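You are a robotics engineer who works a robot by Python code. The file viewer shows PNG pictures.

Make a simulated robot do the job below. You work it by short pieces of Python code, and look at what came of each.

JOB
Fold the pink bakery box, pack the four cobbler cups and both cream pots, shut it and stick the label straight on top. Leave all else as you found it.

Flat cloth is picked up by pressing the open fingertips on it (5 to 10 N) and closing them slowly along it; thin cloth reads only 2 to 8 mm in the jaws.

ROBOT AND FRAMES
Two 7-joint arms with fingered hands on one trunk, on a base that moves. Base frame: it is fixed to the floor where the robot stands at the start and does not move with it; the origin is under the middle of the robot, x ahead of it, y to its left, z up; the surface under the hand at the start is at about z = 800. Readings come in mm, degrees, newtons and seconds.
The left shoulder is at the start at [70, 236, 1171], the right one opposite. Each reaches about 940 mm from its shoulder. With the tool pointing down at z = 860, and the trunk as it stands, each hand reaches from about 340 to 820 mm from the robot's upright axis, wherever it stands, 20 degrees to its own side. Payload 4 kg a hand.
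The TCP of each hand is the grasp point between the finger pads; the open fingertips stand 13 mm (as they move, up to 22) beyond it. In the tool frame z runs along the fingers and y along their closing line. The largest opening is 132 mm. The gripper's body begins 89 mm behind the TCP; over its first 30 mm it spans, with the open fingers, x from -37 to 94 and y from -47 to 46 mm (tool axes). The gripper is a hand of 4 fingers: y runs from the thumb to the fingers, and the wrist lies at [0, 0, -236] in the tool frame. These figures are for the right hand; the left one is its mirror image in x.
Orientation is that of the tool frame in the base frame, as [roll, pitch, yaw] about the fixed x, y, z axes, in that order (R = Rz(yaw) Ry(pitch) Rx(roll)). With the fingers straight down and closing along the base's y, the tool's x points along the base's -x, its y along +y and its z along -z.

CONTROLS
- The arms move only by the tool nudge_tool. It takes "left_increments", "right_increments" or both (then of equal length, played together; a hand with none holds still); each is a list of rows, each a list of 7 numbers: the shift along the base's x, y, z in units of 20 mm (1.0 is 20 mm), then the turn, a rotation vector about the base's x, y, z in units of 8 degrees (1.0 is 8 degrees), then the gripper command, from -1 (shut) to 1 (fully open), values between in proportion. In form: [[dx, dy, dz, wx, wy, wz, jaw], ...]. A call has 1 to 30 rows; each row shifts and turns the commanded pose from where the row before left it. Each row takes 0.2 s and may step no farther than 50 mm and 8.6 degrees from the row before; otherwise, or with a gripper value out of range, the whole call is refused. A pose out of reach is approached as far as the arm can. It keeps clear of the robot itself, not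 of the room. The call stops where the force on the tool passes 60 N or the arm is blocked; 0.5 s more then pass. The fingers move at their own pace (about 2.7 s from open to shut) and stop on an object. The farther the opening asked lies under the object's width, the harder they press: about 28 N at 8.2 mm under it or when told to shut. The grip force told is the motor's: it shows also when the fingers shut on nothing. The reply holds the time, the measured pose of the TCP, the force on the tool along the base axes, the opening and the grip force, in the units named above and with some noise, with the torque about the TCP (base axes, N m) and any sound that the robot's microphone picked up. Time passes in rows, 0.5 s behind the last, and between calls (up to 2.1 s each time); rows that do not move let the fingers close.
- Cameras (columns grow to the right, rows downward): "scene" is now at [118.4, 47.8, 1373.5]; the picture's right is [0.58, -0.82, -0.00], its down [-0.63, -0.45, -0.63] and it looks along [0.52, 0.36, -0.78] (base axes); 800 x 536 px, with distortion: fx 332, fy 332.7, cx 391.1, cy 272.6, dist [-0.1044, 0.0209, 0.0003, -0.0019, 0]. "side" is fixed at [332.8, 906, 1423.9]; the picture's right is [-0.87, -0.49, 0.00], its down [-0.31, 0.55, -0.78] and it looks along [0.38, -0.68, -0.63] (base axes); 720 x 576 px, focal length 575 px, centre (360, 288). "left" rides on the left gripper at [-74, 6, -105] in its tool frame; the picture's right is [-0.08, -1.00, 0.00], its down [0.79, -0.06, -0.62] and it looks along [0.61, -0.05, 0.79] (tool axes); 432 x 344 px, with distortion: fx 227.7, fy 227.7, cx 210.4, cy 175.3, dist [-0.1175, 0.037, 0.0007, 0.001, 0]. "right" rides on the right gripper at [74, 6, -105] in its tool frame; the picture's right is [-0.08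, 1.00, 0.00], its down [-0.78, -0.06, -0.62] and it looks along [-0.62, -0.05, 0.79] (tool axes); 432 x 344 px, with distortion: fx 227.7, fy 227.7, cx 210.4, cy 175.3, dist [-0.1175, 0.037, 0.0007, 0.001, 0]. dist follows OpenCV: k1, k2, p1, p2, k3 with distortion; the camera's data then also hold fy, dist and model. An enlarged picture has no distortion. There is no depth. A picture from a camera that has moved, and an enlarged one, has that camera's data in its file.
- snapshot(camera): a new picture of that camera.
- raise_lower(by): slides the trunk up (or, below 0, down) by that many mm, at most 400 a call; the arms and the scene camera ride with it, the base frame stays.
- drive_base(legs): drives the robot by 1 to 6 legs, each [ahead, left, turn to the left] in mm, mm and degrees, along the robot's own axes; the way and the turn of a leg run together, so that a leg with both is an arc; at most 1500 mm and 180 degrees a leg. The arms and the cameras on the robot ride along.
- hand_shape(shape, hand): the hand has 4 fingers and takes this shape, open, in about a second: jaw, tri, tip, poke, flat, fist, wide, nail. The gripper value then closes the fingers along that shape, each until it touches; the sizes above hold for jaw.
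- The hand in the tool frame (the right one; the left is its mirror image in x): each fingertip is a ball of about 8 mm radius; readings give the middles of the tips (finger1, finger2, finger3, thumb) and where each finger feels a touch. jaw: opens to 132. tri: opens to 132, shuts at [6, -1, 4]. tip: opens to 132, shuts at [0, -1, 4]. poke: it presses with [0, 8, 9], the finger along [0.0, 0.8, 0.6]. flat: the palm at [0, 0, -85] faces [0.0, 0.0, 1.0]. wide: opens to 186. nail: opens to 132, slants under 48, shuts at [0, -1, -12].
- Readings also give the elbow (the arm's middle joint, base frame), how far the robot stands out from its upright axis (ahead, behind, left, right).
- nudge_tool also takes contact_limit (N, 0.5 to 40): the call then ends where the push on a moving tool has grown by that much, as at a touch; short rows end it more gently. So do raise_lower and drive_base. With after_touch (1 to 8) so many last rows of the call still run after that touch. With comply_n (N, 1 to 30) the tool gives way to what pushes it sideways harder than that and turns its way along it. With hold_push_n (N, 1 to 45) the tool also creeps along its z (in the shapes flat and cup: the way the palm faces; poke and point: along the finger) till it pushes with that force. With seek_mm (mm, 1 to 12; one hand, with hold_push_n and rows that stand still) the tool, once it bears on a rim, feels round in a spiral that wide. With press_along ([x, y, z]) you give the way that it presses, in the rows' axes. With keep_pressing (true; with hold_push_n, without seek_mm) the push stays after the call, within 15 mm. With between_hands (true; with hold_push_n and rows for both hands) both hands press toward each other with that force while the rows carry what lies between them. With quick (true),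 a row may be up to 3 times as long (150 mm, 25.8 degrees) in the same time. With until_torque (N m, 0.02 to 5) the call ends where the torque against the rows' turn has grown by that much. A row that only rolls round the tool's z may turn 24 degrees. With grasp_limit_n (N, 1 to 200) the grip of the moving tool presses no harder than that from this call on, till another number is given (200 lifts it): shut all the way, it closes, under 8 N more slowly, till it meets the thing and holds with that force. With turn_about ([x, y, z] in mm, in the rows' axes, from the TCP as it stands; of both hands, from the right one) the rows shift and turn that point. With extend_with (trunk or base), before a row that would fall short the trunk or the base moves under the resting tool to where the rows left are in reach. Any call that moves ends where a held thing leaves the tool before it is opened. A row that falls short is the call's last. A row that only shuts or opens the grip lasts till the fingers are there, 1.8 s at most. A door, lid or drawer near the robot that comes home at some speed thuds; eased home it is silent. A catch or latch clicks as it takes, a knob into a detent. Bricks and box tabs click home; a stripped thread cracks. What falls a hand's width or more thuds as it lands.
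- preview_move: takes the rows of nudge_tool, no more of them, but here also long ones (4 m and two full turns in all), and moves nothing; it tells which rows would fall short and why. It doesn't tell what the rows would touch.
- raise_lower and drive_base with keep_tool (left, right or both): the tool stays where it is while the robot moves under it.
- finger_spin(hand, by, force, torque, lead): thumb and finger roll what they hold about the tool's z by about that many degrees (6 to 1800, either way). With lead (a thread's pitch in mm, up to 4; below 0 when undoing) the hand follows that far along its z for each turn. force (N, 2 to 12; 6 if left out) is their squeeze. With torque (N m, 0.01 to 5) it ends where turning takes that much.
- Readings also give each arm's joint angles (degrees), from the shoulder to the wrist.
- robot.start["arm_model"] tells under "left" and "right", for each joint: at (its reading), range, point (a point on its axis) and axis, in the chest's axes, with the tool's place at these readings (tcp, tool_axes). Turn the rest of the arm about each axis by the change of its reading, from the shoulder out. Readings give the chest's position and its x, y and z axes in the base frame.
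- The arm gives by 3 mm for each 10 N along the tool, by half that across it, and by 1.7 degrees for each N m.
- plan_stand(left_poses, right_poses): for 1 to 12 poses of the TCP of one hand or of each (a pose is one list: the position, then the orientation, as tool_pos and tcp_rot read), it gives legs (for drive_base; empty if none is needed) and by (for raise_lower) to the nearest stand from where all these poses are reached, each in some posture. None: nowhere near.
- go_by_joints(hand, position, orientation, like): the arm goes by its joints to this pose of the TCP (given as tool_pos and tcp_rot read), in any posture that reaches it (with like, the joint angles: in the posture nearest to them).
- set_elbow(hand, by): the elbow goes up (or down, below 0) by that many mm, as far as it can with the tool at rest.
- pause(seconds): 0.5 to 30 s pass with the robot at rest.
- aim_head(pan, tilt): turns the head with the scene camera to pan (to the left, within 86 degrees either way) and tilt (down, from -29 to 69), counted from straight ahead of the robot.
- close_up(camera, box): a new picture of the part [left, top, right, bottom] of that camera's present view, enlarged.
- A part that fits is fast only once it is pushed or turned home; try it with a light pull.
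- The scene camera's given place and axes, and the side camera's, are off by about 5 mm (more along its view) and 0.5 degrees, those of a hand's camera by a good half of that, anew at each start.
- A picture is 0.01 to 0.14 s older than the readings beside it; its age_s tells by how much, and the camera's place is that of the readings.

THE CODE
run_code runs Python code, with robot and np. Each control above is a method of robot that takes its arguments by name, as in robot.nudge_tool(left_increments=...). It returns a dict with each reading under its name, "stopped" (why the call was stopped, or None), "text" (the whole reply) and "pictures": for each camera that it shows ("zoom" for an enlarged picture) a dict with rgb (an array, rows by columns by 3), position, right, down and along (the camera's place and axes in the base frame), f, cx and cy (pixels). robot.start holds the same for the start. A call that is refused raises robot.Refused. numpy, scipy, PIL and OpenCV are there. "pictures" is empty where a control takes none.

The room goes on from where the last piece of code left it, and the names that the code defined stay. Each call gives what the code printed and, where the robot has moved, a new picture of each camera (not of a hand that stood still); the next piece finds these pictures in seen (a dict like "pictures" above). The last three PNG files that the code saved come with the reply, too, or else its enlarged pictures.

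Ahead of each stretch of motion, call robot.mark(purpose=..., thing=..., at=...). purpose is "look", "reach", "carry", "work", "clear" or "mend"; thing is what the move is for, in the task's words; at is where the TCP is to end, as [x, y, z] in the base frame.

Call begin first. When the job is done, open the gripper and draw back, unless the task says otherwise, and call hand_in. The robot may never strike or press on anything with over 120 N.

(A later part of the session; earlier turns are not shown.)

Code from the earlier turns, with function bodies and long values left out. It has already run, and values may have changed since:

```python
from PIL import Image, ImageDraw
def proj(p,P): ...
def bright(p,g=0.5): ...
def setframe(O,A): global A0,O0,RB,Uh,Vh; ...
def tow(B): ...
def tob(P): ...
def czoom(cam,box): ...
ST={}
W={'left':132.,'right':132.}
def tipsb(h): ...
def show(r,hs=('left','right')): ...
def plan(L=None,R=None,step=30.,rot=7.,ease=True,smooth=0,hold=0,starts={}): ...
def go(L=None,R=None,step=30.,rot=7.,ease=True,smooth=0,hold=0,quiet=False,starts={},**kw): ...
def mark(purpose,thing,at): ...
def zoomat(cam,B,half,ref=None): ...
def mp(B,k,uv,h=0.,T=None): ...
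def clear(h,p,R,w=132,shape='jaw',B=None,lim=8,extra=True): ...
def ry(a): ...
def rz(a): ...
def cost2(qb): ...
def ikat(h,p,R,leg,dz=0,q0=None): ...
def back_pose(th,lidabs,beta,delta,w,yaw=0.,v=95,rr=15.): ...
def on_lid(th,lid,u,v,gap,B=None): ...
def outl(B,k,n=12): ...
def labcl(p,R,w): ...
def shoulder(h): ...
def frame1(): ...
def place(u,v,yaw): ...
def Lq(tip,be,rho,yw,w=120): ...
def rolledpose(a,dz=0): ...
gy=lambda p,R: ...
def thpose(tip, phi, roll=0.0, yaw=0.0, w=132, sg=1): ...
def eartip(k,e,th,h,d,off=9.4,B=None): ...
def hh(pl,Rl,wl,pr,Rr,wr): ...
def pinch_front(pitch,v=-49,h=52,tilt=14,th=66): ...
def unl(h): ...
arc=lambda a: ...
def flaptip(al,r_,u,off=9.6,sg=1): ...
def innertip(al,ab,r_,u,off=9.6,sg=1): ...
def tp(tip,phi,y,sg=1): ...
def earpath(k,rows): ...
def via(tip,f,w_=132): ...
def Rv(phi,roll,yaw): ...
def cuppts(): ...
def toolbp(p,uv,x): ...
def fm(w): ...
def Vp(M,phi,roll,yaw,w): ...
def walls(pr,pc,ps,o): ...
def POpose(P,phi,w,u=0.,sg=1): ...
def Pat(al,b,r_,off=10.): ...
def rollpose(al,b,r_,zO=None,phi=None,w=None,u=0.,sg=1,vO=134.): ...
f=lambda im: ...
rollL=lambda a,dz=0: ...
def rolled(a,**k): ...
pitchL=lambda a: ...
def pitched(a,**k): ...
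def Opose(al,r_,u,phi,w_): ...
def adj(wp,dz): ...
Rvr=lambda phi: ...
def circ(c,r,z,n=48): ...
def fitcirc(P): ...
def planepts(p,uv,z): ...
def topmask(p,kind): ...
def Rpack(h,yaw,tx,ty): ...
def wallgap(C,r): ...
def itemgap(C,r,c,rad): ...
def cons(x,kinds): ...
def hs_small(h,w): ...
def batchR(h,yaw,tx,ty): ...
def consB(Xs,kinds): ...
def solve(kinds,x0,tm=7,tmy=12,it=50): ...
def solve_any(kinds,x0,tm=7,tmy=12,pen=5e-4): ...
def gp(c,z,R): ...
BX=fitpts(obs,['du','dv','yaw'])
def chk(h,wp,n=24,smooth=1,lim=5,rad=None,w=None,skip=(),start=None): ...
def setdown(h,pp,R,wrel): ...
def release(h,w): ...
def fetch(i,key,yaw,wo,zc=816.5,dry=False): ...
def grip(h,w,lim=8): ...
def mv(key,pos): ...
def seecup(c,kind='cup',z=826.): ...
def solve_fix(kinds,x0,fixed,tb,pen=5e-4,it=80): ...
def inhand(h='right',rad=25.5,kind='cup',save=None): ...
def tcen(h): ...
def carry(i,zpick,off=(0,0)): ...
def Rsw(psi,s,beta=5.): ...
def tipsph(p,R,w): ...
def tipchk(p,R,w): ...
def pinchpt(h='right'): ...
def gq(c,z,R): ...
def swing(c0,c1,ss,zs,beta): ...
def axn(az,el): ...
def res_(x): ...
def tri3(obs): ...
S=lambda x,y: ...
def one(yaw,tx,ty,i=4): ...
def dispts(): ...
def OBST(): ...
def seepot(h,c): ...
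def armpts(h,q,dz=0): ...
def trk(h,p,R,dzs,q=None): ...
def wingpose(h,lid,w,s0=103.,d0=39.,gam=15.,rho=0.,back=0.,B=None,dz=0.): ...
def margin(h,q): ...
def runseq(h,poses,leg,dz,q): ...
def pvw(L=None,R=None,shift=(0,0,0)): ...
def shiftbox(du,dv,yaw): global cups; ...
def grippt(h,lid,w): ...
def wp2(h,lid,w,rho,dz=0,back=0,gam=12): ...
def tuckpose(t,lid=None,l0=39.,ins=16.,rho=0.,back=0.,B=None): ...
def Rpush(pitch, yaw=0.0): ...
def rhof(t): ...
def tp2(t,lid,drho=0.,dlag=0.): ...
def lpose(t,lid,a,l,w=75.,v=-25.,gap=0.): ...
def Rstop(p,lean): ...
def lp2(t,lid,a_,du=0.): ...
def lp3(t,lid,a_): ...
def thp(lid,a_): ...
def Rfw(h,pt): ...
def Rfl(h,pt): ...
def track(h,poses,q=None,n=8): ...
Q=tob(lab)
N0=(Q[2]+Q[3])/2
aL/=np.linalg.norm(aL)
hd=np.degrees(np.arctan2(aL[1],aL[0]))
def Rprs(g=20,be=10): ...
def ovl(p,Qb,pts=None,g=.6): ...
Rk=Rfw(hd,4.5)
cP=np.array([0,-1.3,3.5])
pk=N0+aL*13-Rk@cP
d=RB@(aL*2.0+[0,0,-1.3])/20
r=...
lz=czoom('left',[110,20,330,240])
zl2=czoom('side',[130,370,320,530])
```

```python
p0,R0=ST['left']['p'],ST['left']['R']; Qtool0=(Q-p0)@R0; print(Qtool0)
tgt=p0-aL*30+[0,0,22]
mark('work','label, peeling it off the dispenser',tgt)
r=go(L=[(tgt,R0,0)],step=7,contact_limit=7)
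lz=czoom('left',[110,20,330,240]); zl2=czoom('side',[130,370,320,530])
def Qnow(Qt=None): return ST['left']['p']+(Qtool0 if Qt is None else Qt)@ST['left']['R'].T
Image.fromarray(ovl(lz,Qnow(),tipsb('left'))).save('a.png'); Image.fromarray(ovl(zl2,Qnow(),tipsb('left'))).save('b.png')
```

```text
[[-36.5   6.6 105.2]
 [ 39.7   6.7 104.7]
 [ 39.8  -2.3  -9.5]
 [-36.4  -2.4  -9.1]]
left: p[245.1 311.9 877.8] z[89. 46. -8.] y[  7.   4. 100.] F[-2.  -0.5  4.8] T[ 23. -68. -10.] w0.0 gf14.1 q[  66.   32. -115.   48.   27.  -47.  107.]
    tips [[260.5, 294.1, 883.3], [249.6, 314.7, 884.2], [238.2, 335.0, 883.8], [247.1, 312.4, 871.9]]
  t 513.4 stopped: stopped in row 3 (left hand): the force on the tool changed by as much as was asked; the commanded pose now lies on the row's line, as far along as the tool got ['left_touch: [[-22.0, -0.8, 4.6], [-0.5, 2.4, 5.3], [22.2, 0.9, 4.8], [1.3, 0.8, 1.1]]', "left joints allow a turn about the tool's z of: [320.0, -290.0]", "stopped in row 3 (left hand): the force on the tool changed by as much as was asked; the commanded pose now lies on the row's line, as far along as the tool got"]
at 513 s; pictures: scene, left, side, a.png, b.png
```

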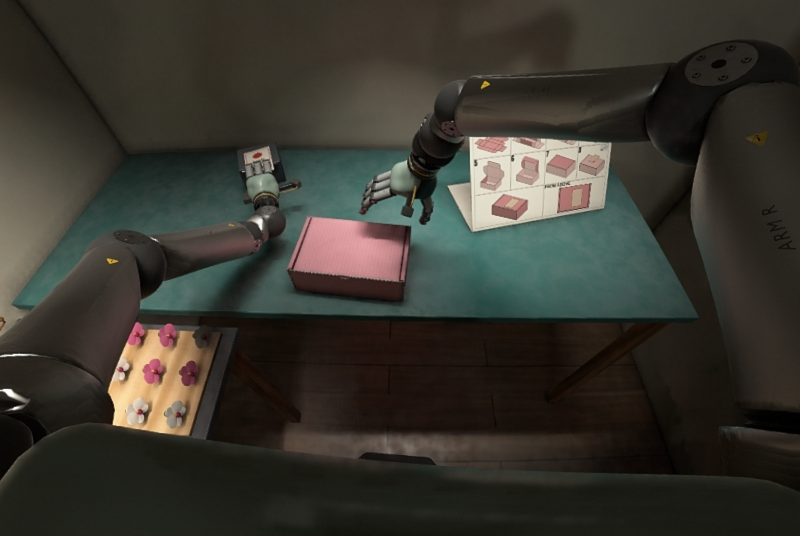

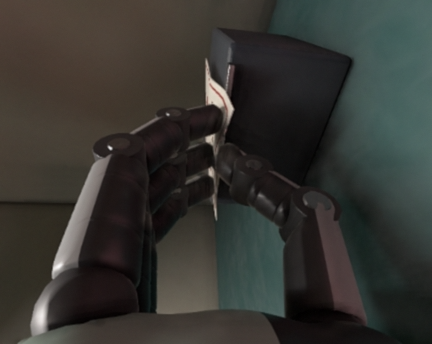

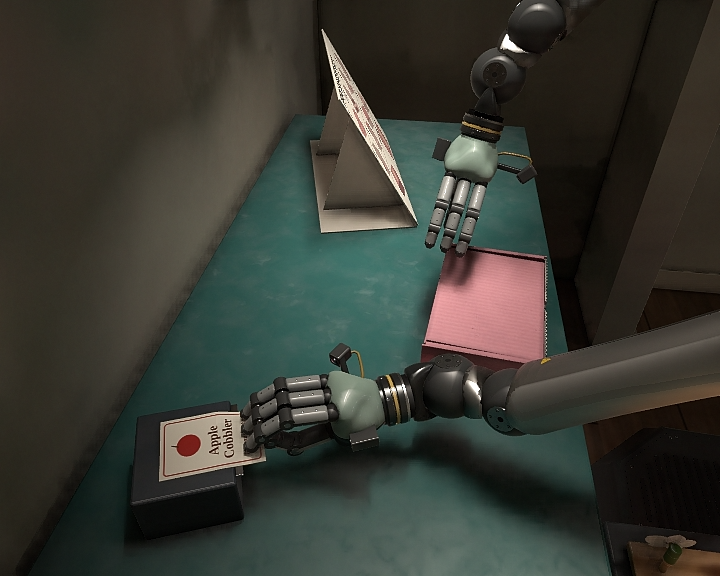

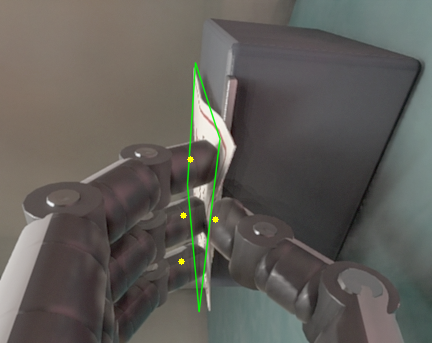

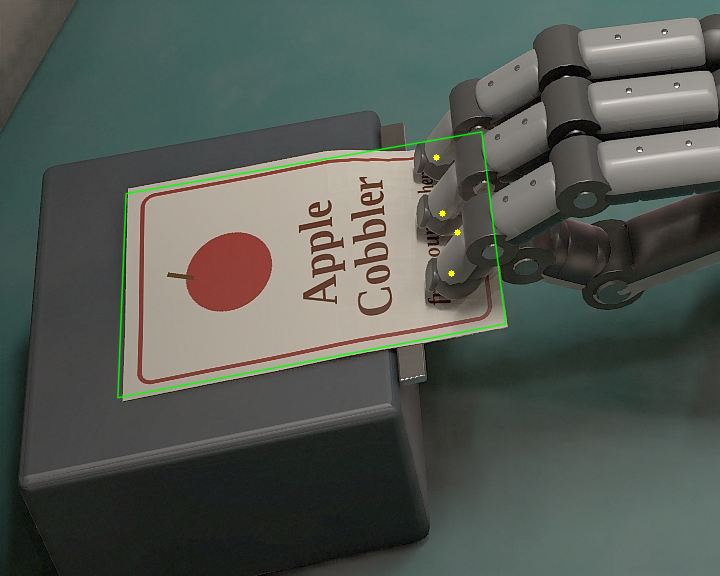

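```python
r=robot.pause(seconds=0.5); show(r,['left'])
lz=czoom('left',[160,45,280,225]); zl2=czoom('side',[150,395,280,495]); zs2=czoom('scene',[230,138,295,188])
Image.fromarray(bright(lz,.7)).resize((864,686)).save('a.png'); Image.fromarray(bright(zl2,.8)).save('b.png'); Image.fromarray(bright(zs2,.8)).save('c.png')
```

```text
left: p[244.8 311.7 877.3] z[88. 46. -8.] y[  7.   4. 100.] F[-0.   1.   3.7] T[-14. -90. -20.] w0.0 gf14.0 q[  66.   32. -115.   48.   27.  -47.  107.]
    tips [[260.2, 293.9, 882.8], [249.3, 314.5, 883.7], [237.8, 334.8, 883.3], [246.7, 312.2, 871.4]]
  t 514.0 stopped: None ['left_mean force: [-0.87, -0.15, 3.79]', 'left_touch: [[-21.5, 0.3, 5.2], [-1.4, 2.4, 6.0], [23.3, 0.1, 4.6], [0.7, 1.1, 0.3]]', 'right_mean force: [0.21, 0.02, -0.05]']
at 514 s; pictures: scene, side, a.png, b.png, c.png
```

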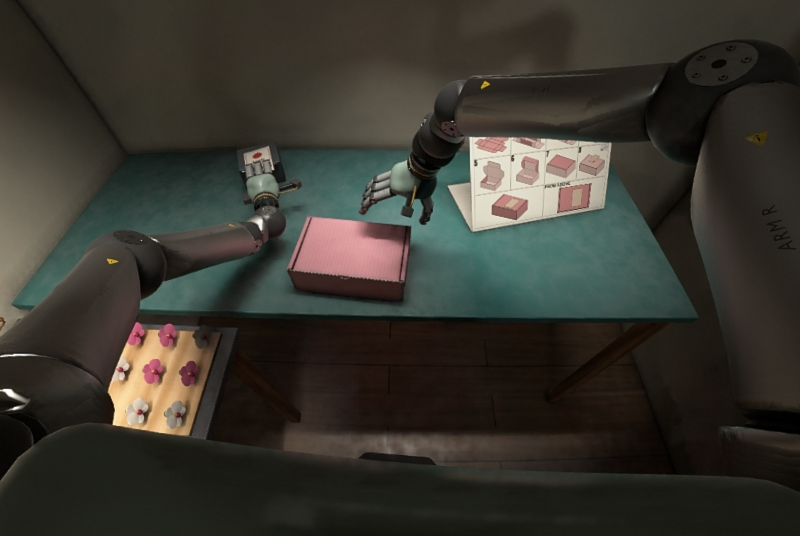

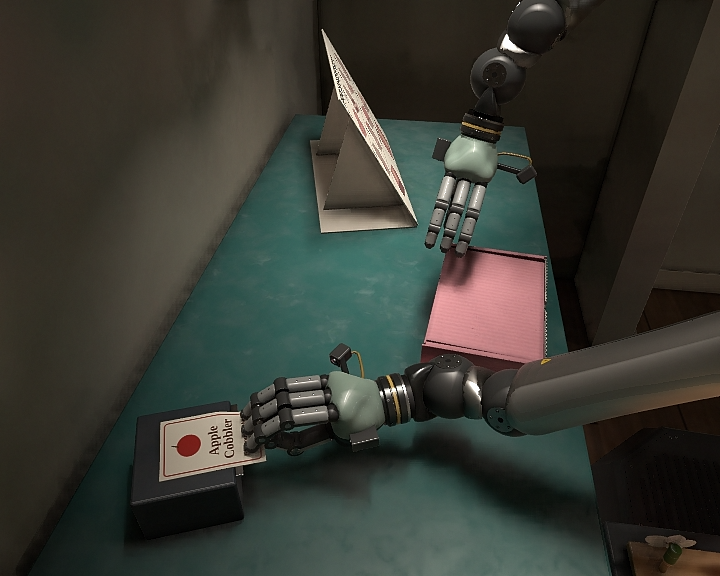

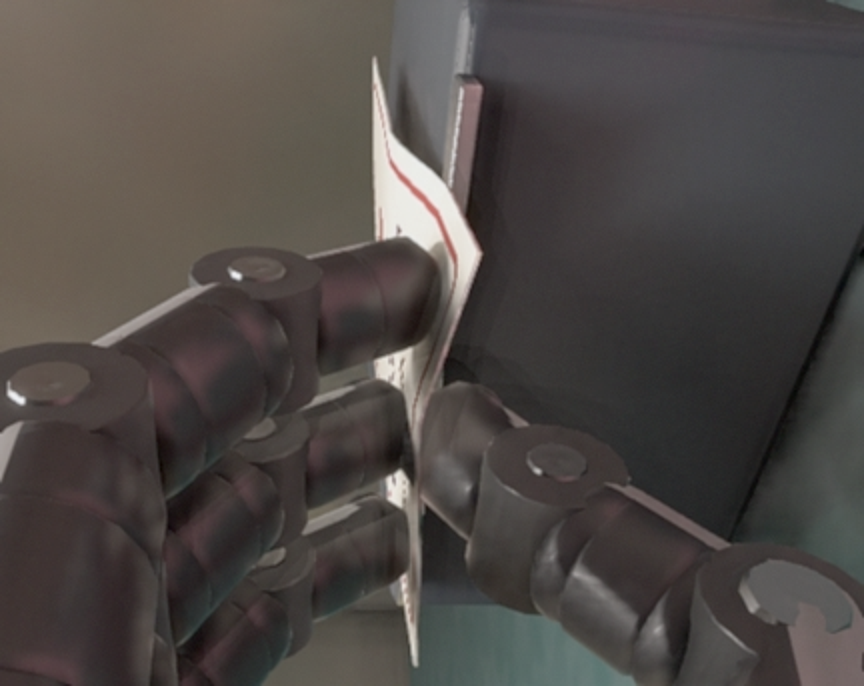

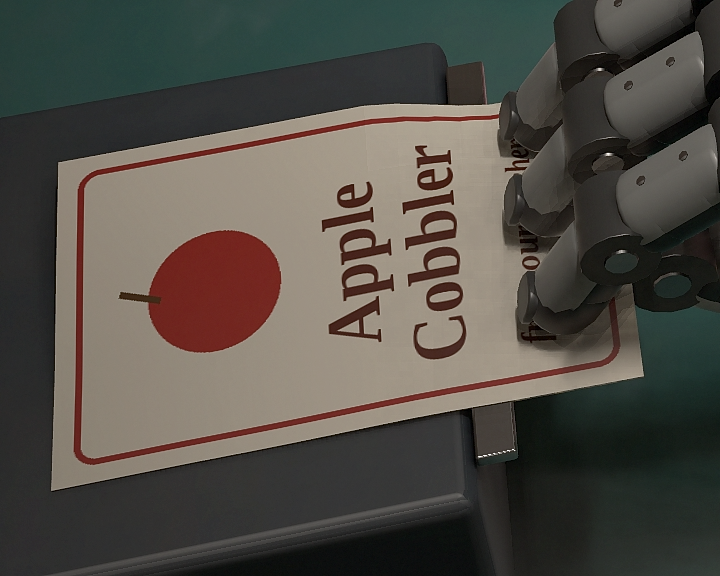

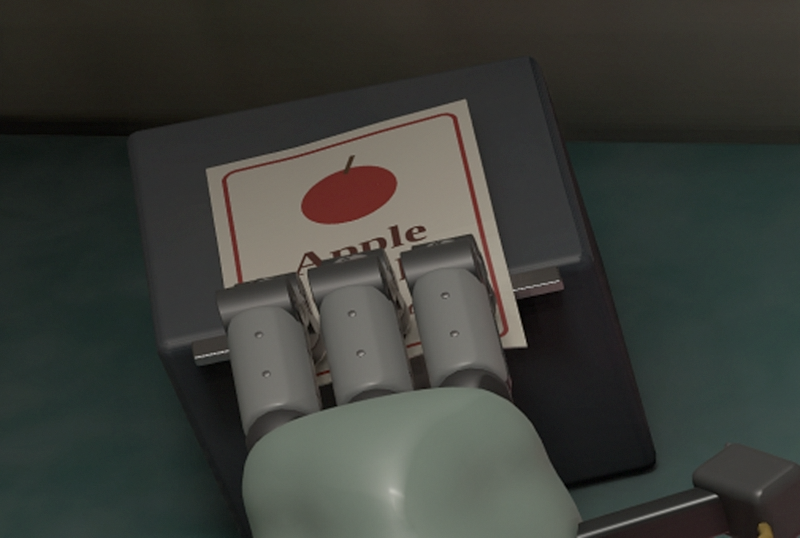

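```python
p0,R0=ST['left']['p'],ST['left']['R']
tgt=p0-aL*22+[0,0,24]
mark('carry','label, off the dispenser',tgt)
r=go(L=[(p0-aL*3+[0,0,8],R0,0),(tgt,R0,0)],step=7,grasp_limit_n=5)
lz=czoom('left',[130,20,330,240]); zl2=czoom('side',[150,370,320,505]); zs2=czoom('scene',[225,135,305,198])
Image.fromarray(bright(lz,.7)).resize((864,686)).save('a.png'); Image.fromarray(ovl(zl2,Qnow(),g=.8)).save('b.png'); Image.fromarray(ovl(zs2,Qnow(),g=.8)).save('c.png')
```

```text
left: p[224.9 300.3 900.1] z[88. 46. -8.] y[  7.   4. 100.] F[-0.9  0.1  0.3] T[ 8. 29. 10.] w0.0 gf5.3 q[  70.   38. -116.   61.   30.  -52.  101.]
    tips [[239.6, 282.0, 903.7], [229.9, 302.9, 908.2], [218.1, 322.8, 904.7], [227.1, 301.6, 893.1]]
  t 515.4 stopped: None ['left_touch: [-, [-0.4, 2.5, 4.1], -, [-0.5, 1.3, 3.6]]', "left joints allow a turn about the tool's z of: [310.0, -210.0]"]
at 515 s; pictures: scene, left, side, a.png, b.png, c.png
```

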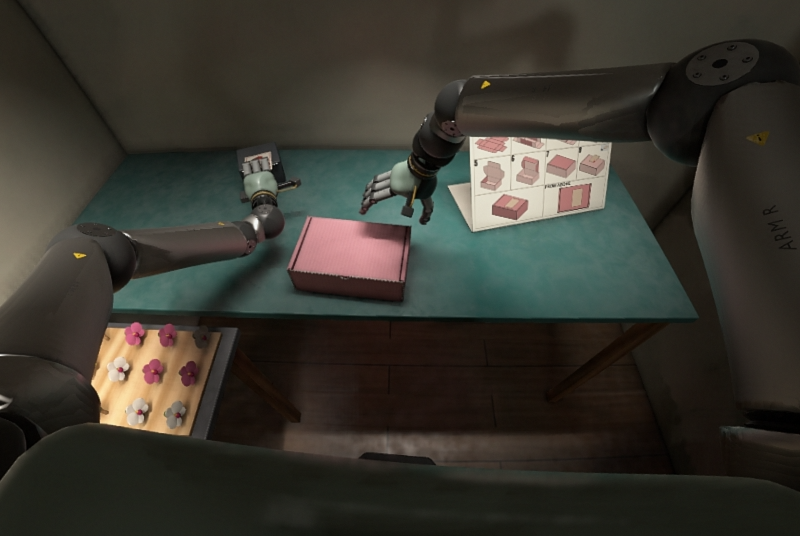

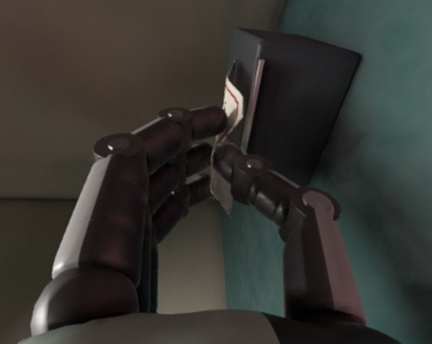

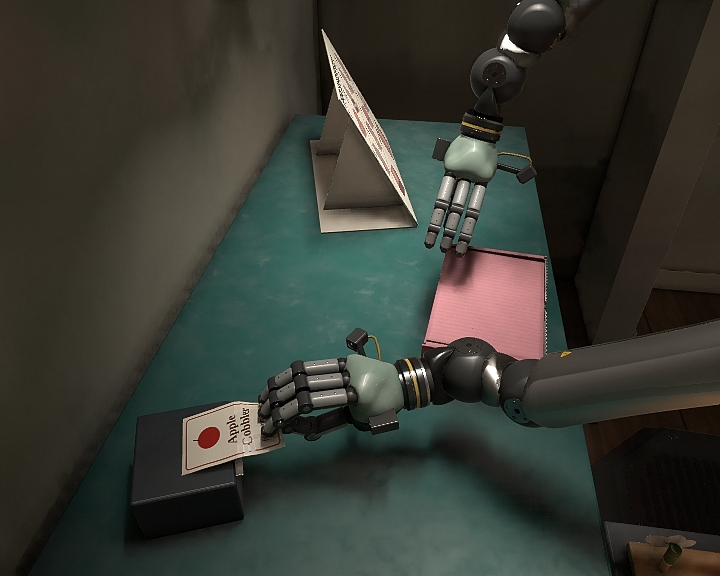

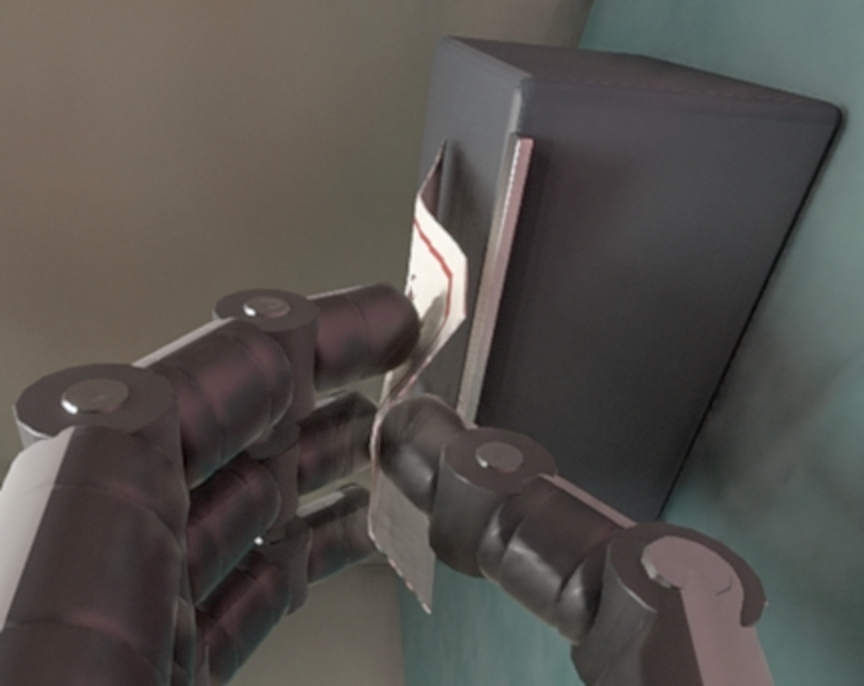

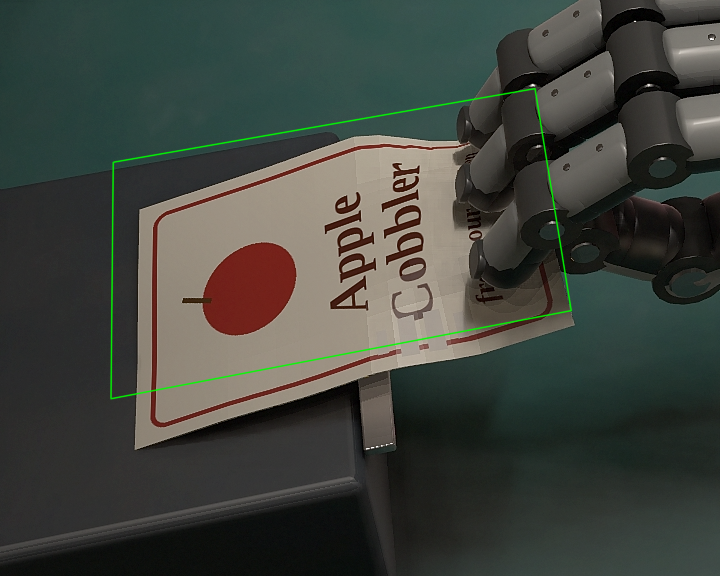

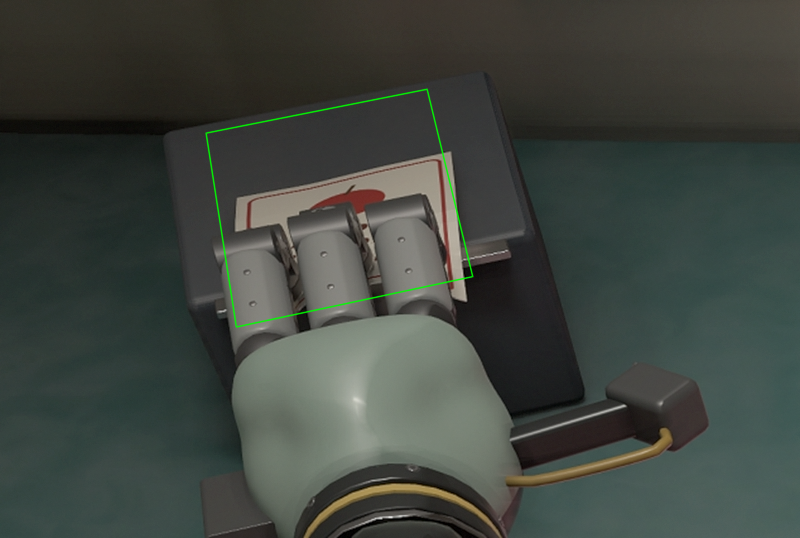

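```python
p0,R0=ST['left']['p'],ST['left']['R']
tgt=np.array([110,200,975.]); R1=Rfw(17,5)
wp=[(p0-aL*15+[0,0,40],R0,0,14),(tgt,R1,0,22)]
out,fin=plan(L=wp,smooth=1); t_=robot.preview_move(**out)['text']; print(t_.split('\n')[0])
if t_.startswith('every row'):
    mark('carry','label to the lid of the box',tgt)
    r=go(L=wp,smooth=1)
    c0=ST['left']['p']+ST['left']['R']@[0,-15,45]
    lz=czoom('left',[130,0,400,240]); zl2=zoomat('side',c0,85); zs2=zoomat('scene',c0,50)
    Image.fromarray(bright(lz,.7)).resize((864,686)).save('a.png'); Image.fromarray(ovl(zl2,Qnow(),g=.8)).save('b.png'); Image.fromarray(ovl(zs2,Qnow(),g=.8)).save('c.png')
```

```text
every row is in reach
left: p[110.2 200.8 977.5] z[95. 29. -9.] y[  8.   3. 100.] F[ 0.1 -0.4  0. ] T[-12.  -7.  20.] w0.0 gf5.2 q[  76.   52. -122.  102.   61.  -59.   65.]
    tips [[121.3, 180.0, 981.0], [115.6, 202.4, 985.5], [107.7, 224.2, 982.1], [112.5, 201.6, 970.5]]
  t 518.2 stopped: None ['left_touch: [-, [-0.6, 0.8, 4.0], -, [1.0, 0.0, 4.0]]', "left joints allow a turn about the tool's z of: [250.0, -120.0]"]
at 518 s; pictures: scene, left, side, a.png, b.png, c.png
```

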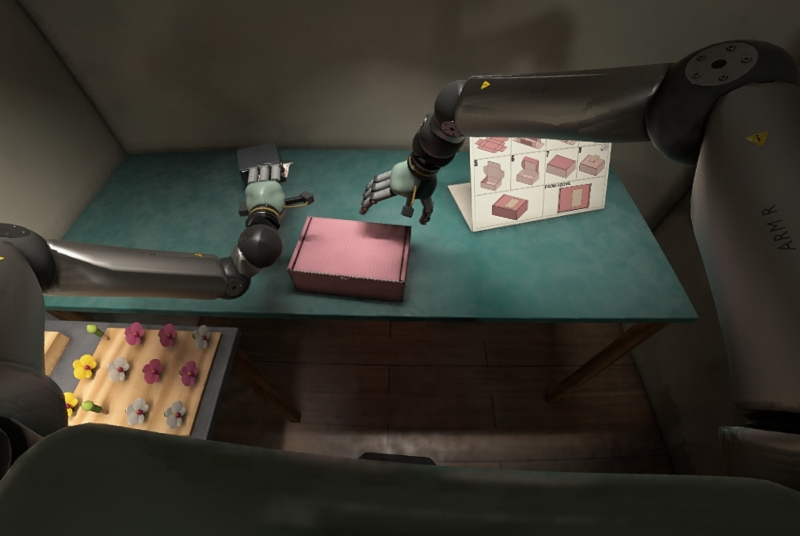

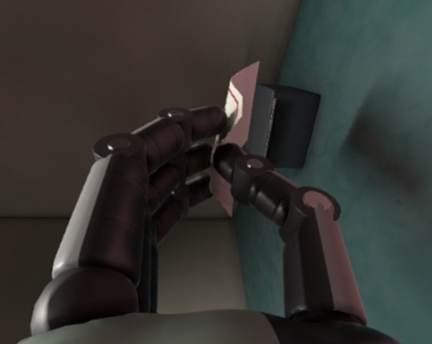

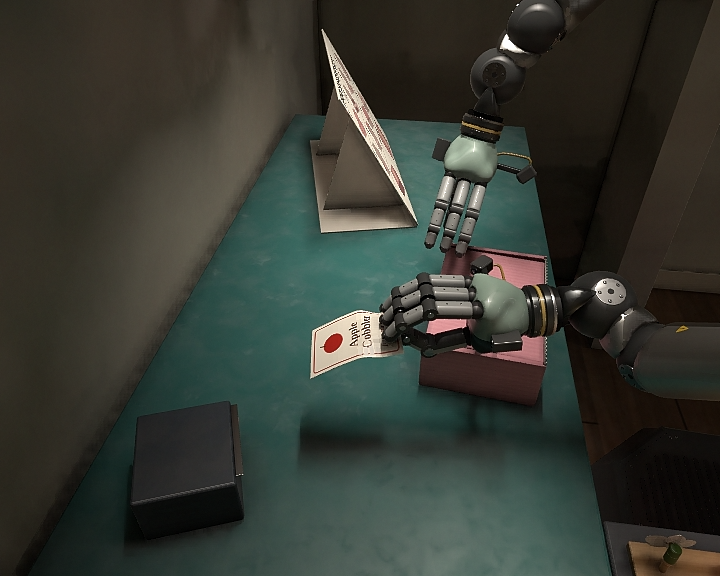

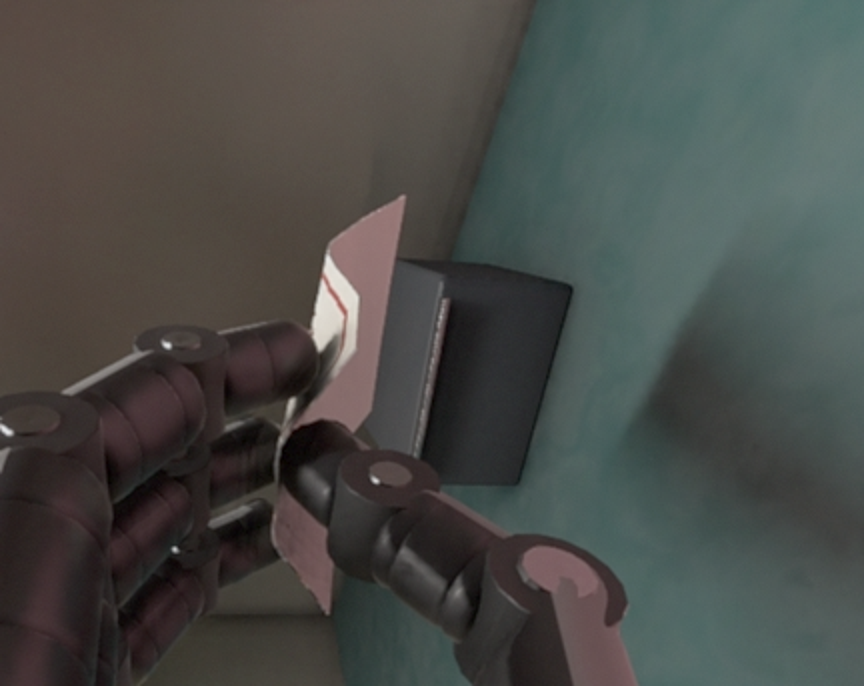

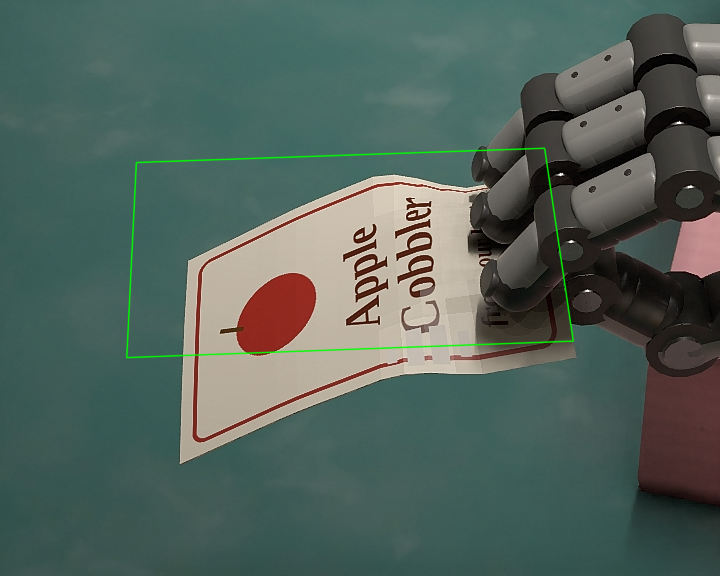

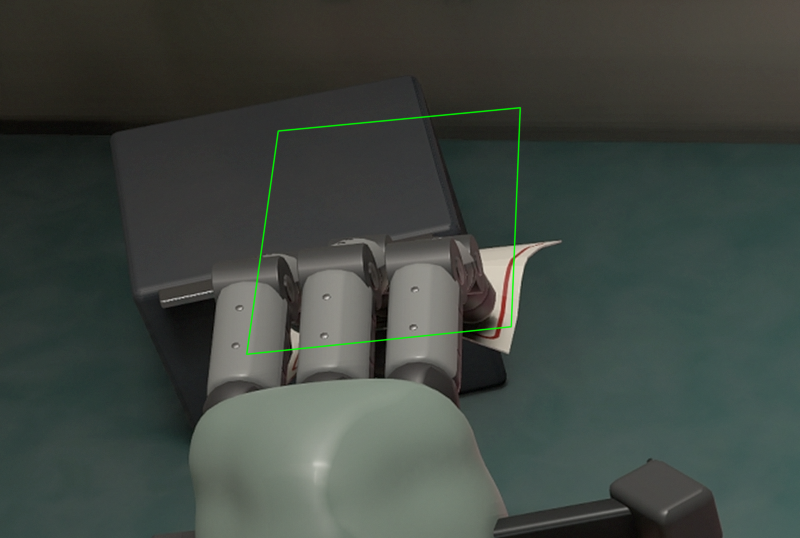

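```python
sx=lz['rgb'].shape[1]/864; sy=lz['rgb'].shape[0]/686; bias=6*lz['f']/227.7*0  # bias checked below
def LZ(x,y): return (x*sx,y*sy)
def tl_(P): return (np.array(P)-ST['left']['p'])@ST['left']['R']
FR,e=tri3([(zl2,(188,261)),(zs2,(561,241))]); print('FR side+scene',FR,e,tl_(FR),proj(lz,tow(FR))/sx)
FR2,e=tri3([(zl2,(188,261)),(lz,LZ(405,195))]); print('FR side+left',FR2,e,tl_(FR2))
FL,e=tri3([(zl2,(180,463)),(lz,LZ(372,408))]); print('FL',FL,e,tl_(FL),np.linalg.norm(FL-FR2))
NR_,e=tri3([(zs2,(508,353)),(lz,LZ(356,350))]); print('NR',NR_,e,tl_(NR_))
NL_,e=tri3([(zl2,(575,357)),(lz,LZ(329,613))]); print('NL',NL_,e,tl_(NL_))
KR,e=tri3([(zl2,(372,176)),(lz,LZ(330,242))]); print('KR',KR,e,tl_(KR),np.linalg.norm(KR-FR2))
print(proj(lz,tow(tipsb('left')))/sx, ST['left']['tips'])
```

```text
FR side+scene [210.7 189.5 933. ] [0.2, 0.2] [-39.8 -36.2  96.5] [[404.1 181.7]]
FR side+left [209.5 191.6 933.3] [1.6, 1.6] [-37.4 -35.9  96. ]
FL [188.6 262.6 929.1] [1.3, 1.3] [ 36.5 -39.8  96.9] 74.06648773668275
NR [107.1 165.9 968.3] [1.7, 1.7] [-32.5 -10.4 -12.1]
NL [ 88.7 229.6 963. ] [1.0, 1.0] [ 33.9 -15.4 -10.9]
KR [157.6 177.6 965.4] [1.8, 1.8] [-35.9  -8.7  39.6] 62.614521304813536
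[[263.8 346.7]
 [235.3 443.6]
 [245.4 527.8]
 [304.9 453.7]] [[-23.1   3.9   4.3]
 [  0.    8.5   5. ]
 [ 23.1   5.    4. ]
 [  0.1  -6.8   3.1]]
at 518 s; pictures: none, as the robot has not moved
```

```python
Ft=np.array([-1,-38,96.6]); zlid=lambda u: float(mp(BX,'lid',(157+79-u,0),-1.35)[2]); print(zlid(57),zlid(-57))
Rh=Rfw(0.7,20)@rz(2.5); ex=Rh@np.array([75.1,-3.8,.6]); print(ex)
if abs(ex[2])>2: Rh=Rfw(0.7,20)@rz(-2.5); print(Rh@np.array([75.1,-3.8,.6]))
Ftar=np.array([57.3,-19.5,zlid(57)]); ph=Ftar+[0,0,14]-Rh@Ft; print(ph)
wp=[(ph+[4,100,14],Rfw(5,17),0),(ph,Rh,0,16)]
chk('left',wp,n=16,lim=15)
print(hh(ph,Rh,0,ST['right']['p'],ST['right']['R'],120))
pl=np.array([57.3-101.5*np.cos(np.radians(20.5)),-19.5,zlid(57)+101.5*np.sin(np.radians(20.5))])-Rh@[0,.5,4]
print(pl,clear('left',pl,Rh,0,lim=15),clear('left',pl,Rh,10,lim=15))
pvw(L=wp+[(pl,Rh),(pl+[-40,0,5],Rh)]);
out,fin=plan(L=wp,smooth=2,step=25); print(robot.preview_move(**out)['text'].split('\n')[0])
```

```text
879.2361321970618 875.5406754690715
[-0.5 75.2 -0.7]
[-20.5 -21.1 962. ]
('f-23d', 'f+23p', 43)
[-41.7 -19.5 915.7] ['front:tht 3o', 'lid:tht 10o', 'tuck:tht 10o'] ['front:tht 1o', 'lid:tht 7o', 'tuck:tht 7o']
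every row is in reach
every row is in reach
at 518 s; pictures: scene, side
```

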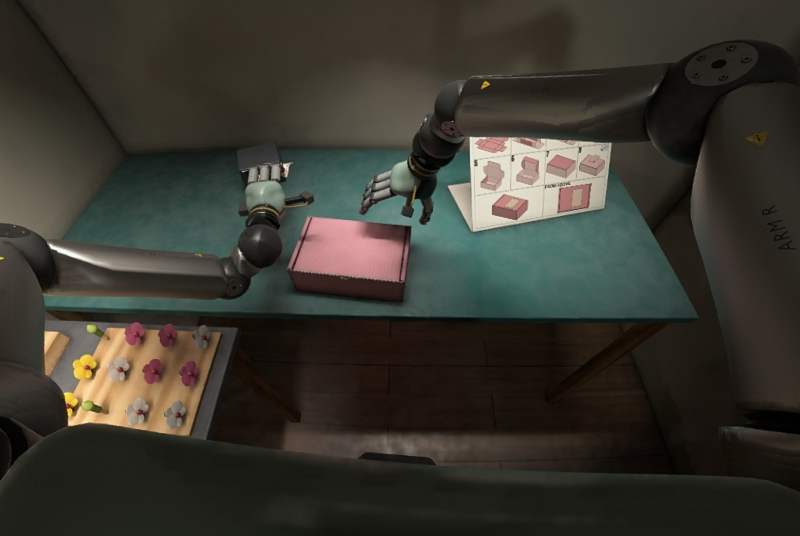

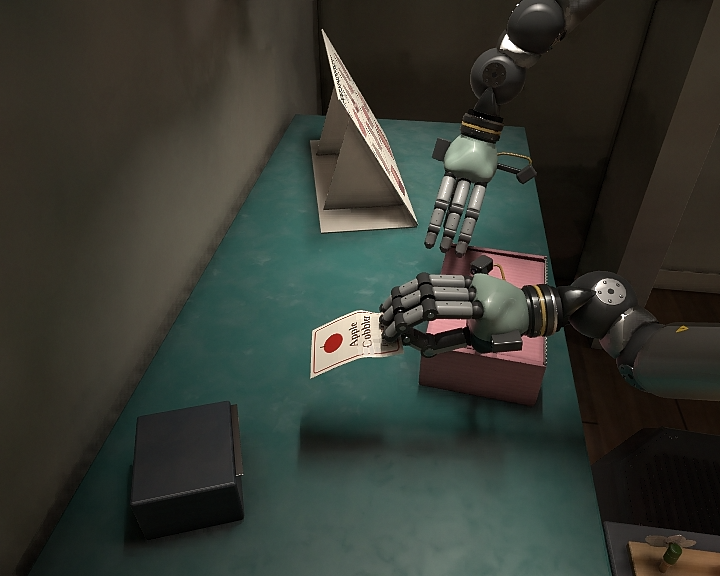

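```python
mark('carry','label to the lid of the box',ph)
r=go(L=wp,smooth=2,step=25,hold=1); show(r,['right'])
def Qtar(B=None):
    return np.array([[57.3,-57.7,zlid(57.3)],[57.3,18.7,zlid(57.3)],[-57.3,18.7,zlid(-57.3)],[-57.3,-57.7,zlid(-57.3)]])
c0=np.array([10,-19.5,905.])
zl2=zoomat('side',c0,75); zs2=zoomat('scene',c0,55); rz_=czoom('right',[130,0,432,240]); lz=czoom('left',[130,0,400,240])
Image.fromarray(ovl(zl2,Qtar(),g=.8)).save('a.png'); Image.fromarray(ovl(zs2,Qtar(),g=.8)).save('b.png')
Image.fromarray(np.hstack([ovl(rz_,Qtar(),g=.7),ovl(lz,Qtar(),g=.7)])).resize((1728,686)).save('c.png')
```

```text
left: p[-21.3 -18.8 959.7] z[ 94.   1. -33.] y[33. -4. 94.] F[-0.5 -0.7  0. ] T[-34. -12. -10.] w0.0 gf4.7 q[ 33.  33. -81. 127.  84. -58.  -7.]
    tips [[-16.0, -42.0, 960.9], [-13.8, -19.1, 966.0], [-15.8, 4.1, 964.1], [-20.7, -18.4, 952.3]]
  t 521.7 stopped: None ['left_touch: [-, [0.1, 1.4, 4.3], -, [0.0, 1.5, 3.8]]', "left joints allow a turn about the tool's z of: [170.0, -200.0]"]
right: p[ 79.6 -83.  923. ] z[ 16.  34. -93.] y[-5. 94. 34.] F[0.1 0.2 0.1] T[15. 17. 20.] w121.0 gf0.0 q[ 107.    6. -126.   73.  -37.   21.   79.]
    tips [[54.5, -16.6, 936.0], [76.8, -17.5, 941.1], [99.3, -17.5, 944.8], [84.1, -147.2, 895.5]]
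  t 521.7 stopped: None ['left_touch: [-, [0.1, 1.4, 4.3], -, [0.0, 1.5, 3.8]]', "left joints allow a turn about the tool's z of: [170.0, -200.0]"]
at 522 s; pictures: scene, left, side, a.png, b.png, c.png
```

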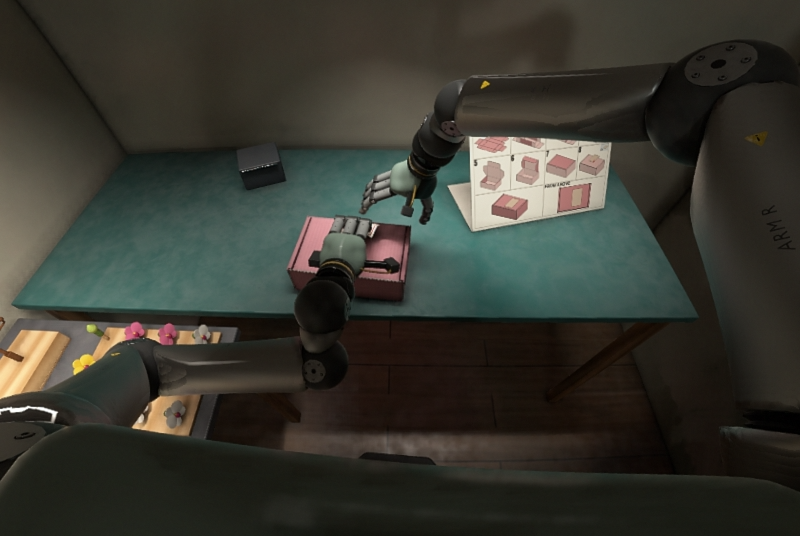

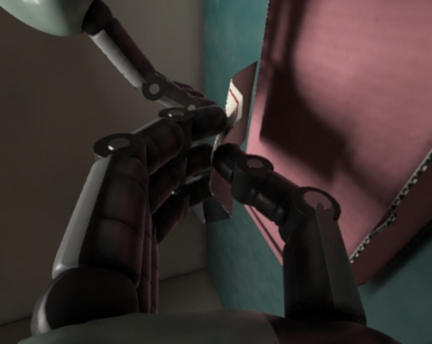

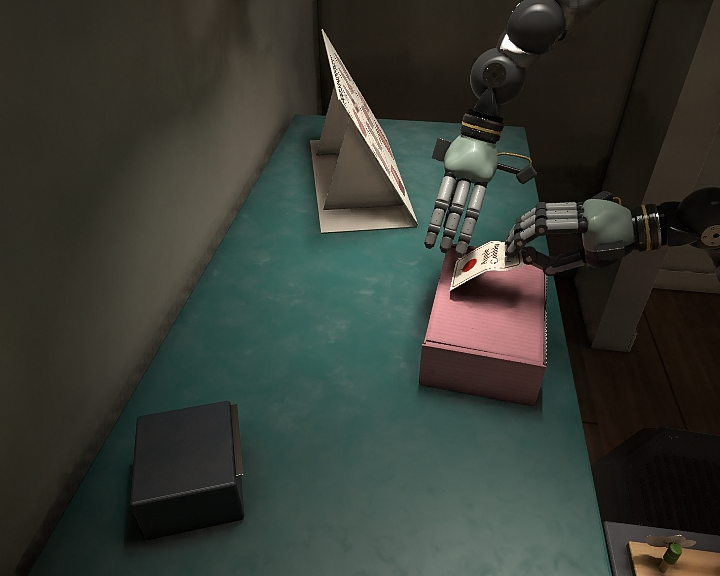

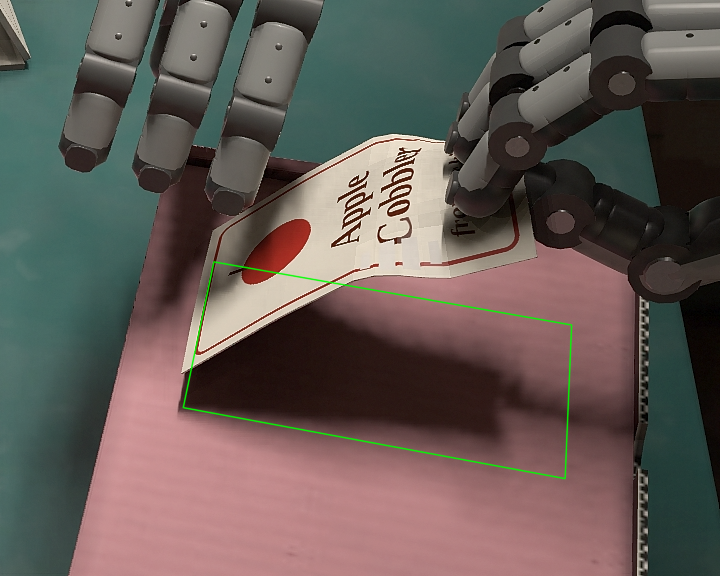

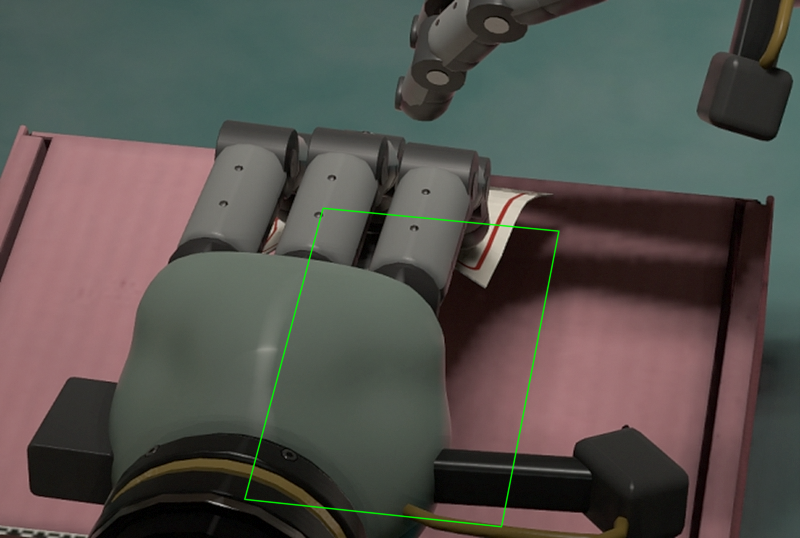

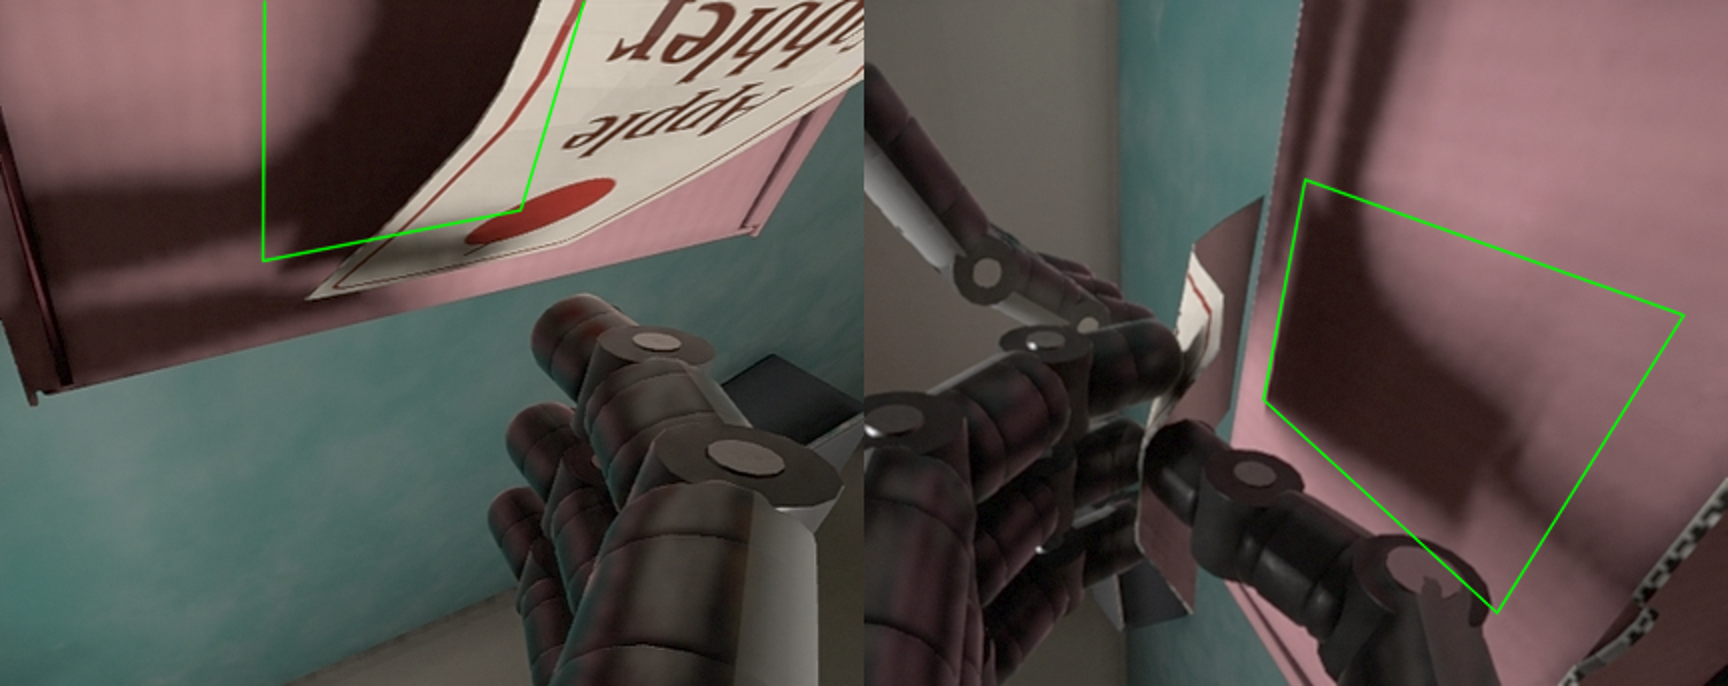

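```python
H2=lambda x,y:(x/2,y/2)
for nm_,ob in (('FR',[(zl2,(213,231)),(rz_,H2(306,299)),(zs2,(553,195)),(lz,H2(397,197))]),('FL',[(zl2,(182,373)),(rz_,H2(567,241)),(lz,H2(367,410))]),('NL',[(zl2,(536,257)),(lz,H2(329,614))]),('NR',[(zs2,(486,288)),(lz,H2(356,350))])):
    P_,e=tri3(ob); print(nm_,P_,e,tl_(P_)); 
    if len(ob)>2: print('    side+right',tri3(ob[:2]))
for p_,uvs in ((rz_,[H2(62,385),H2(745,228),H2(35,405),H2(755,236)]),(zs2,[(46,138),(735,200),(22,126),(773,197)])):
    print(tob(planepts(p_,uvs,880.0)))
print(tob(planepts(zl2,[(70,575),(163,190)],880.)))
```

```text
FR [ 59.1 -54.  893.9] [0.5, 2.1, 2.1, 1.7] [-38.  -33.6  97.2]
    side+right (array([ 59.4, -53.1, 895.2]), [1.0, 1.0])
FL [ 58.8  21.8 894. ] [0.7, 1.7, 2.0] [ 37.7 -36.9  98. ]
    side+right (array([ 59.3,  21.8, 895.2]), [0.7, 0.7])
NL [-36.4  15.2 950.7] [1.1, 1.1] [ 33.6 -15.  -10.7]
NR [-35.1 -51.9 952.3] [1.7, 1.7] [-33.4 -10.1 -11. ]
[[  79.  -112.1  880. ]
 [  78.7  118.3  880. ]
 [  83.1 -119.9  880. ]
 [  82.8  126.2  880. ]]
[[  75.6  114.8  880. ]
 [  77.2 -112.   880. ]
 [  79.9  124.1  880. ]
 [  80.1 -124.   880. ]]
[[ 78.6 101.8 880. ]
 [ 78.7 -92.5 880. ]]
at 522 s; pictures: none, as the robot has not moved
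```

```python
p0,R0=ST['left']['p'],ST['left']['R']; cT=np.array([0,1.,4.]); P0=p0+R0@cT; F0=np.array([59.1,-16.0,894.5]); Fe=np.array([57.5,-19.0,879.4])
d0=P0-F0; rad0=np.hypot(d0[0],d0[2]); an0=np.degrees(np.arctan2(d0[2],-d0[0])); print(d0,rad0,an0)
wp=[]
for s in (0,.25,.5,.75,1):
    an=an0+(21.7-an0)*s; rad=rad0+(101.3-rad0)*s; R=rz(-.5)@ry(2.2*s)@R0
    P=Fe+np.array([-rad*np.cos(np.radians(an)),-2.0+1.3*s,rad*np.sin(np.radians(an))]); wp.append((P-R@cT,R,0))
print(wp[0][0],wp[-1][0],wp[-1][1][:,2]*100,clear('left',wp[-1][0],wp[-1][1],0,lim=15))
out,fin=plan(L=wp,step=7); t_=robot.preview_move(**out)['text']; print(t_.split('\n')[0])
if t_.startswith('every row'):
    mark('carry','label onto the lid',wp[-1][0])
    r=go(L=wp,step=7,hold=1)
    c0=np.array([5,-19.5,895.])
    zl2=zoomat('side',c0,70); zs2=zoomat('scene',c0,50); rz_=czoom('right',[100,0,402,240]); lz=czoom('left',[130,0,400,240])
    Image.fromarray(ovl(zl2,Qtar(),g=.8)).save('a.png'); Image.fromarray(ovl(zs2,Qtar(),g=.8)).save('b.png')
    Image.fromarray(np.hstack([ovl(rz_,Qtar(),g=.7),ovl(lz,Qtar(),g=.7)])).resize((1728,686)).save('c.png')
```

```text
[-76.3  -2.8  64.8] 100.10929398876209 40.34365185125393
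[-22.9 -21.  944.6] [-40.7 -19.7 917.4] [ 92.9   0.6 -36.9] ['front:tht 5o', 'lid:tht 12o', 'tuck:tht 12o']
every row is in reach
left: p[-39.7 -21.7 917.1] z[ 93.   1. -37.] y[37. -4. 93.] F[-0.5 -0.2  0.3] T[ 29.  -8. -30.] w0.0 gf4.8 q[ 17.  32. -68. 126.  71. -52.  -4.]
    tips [[-34.5, -44.9, 918.1], [-31.9, -22.1, 923.1], [-33.8, 1.2, 921.3], [-39.3, -21.3, 909.6]]
  t 524.4 stopped: None ['left_touch: [-, [0.4, 0.2, 3.6], -, [0.2, 1.7, 4.7]]', "left joints allow a turn about the tool's z of: [170.0, -200.0]"]
at 524 s; pictures: scene, left, side, a.png, b.png, c.png
```

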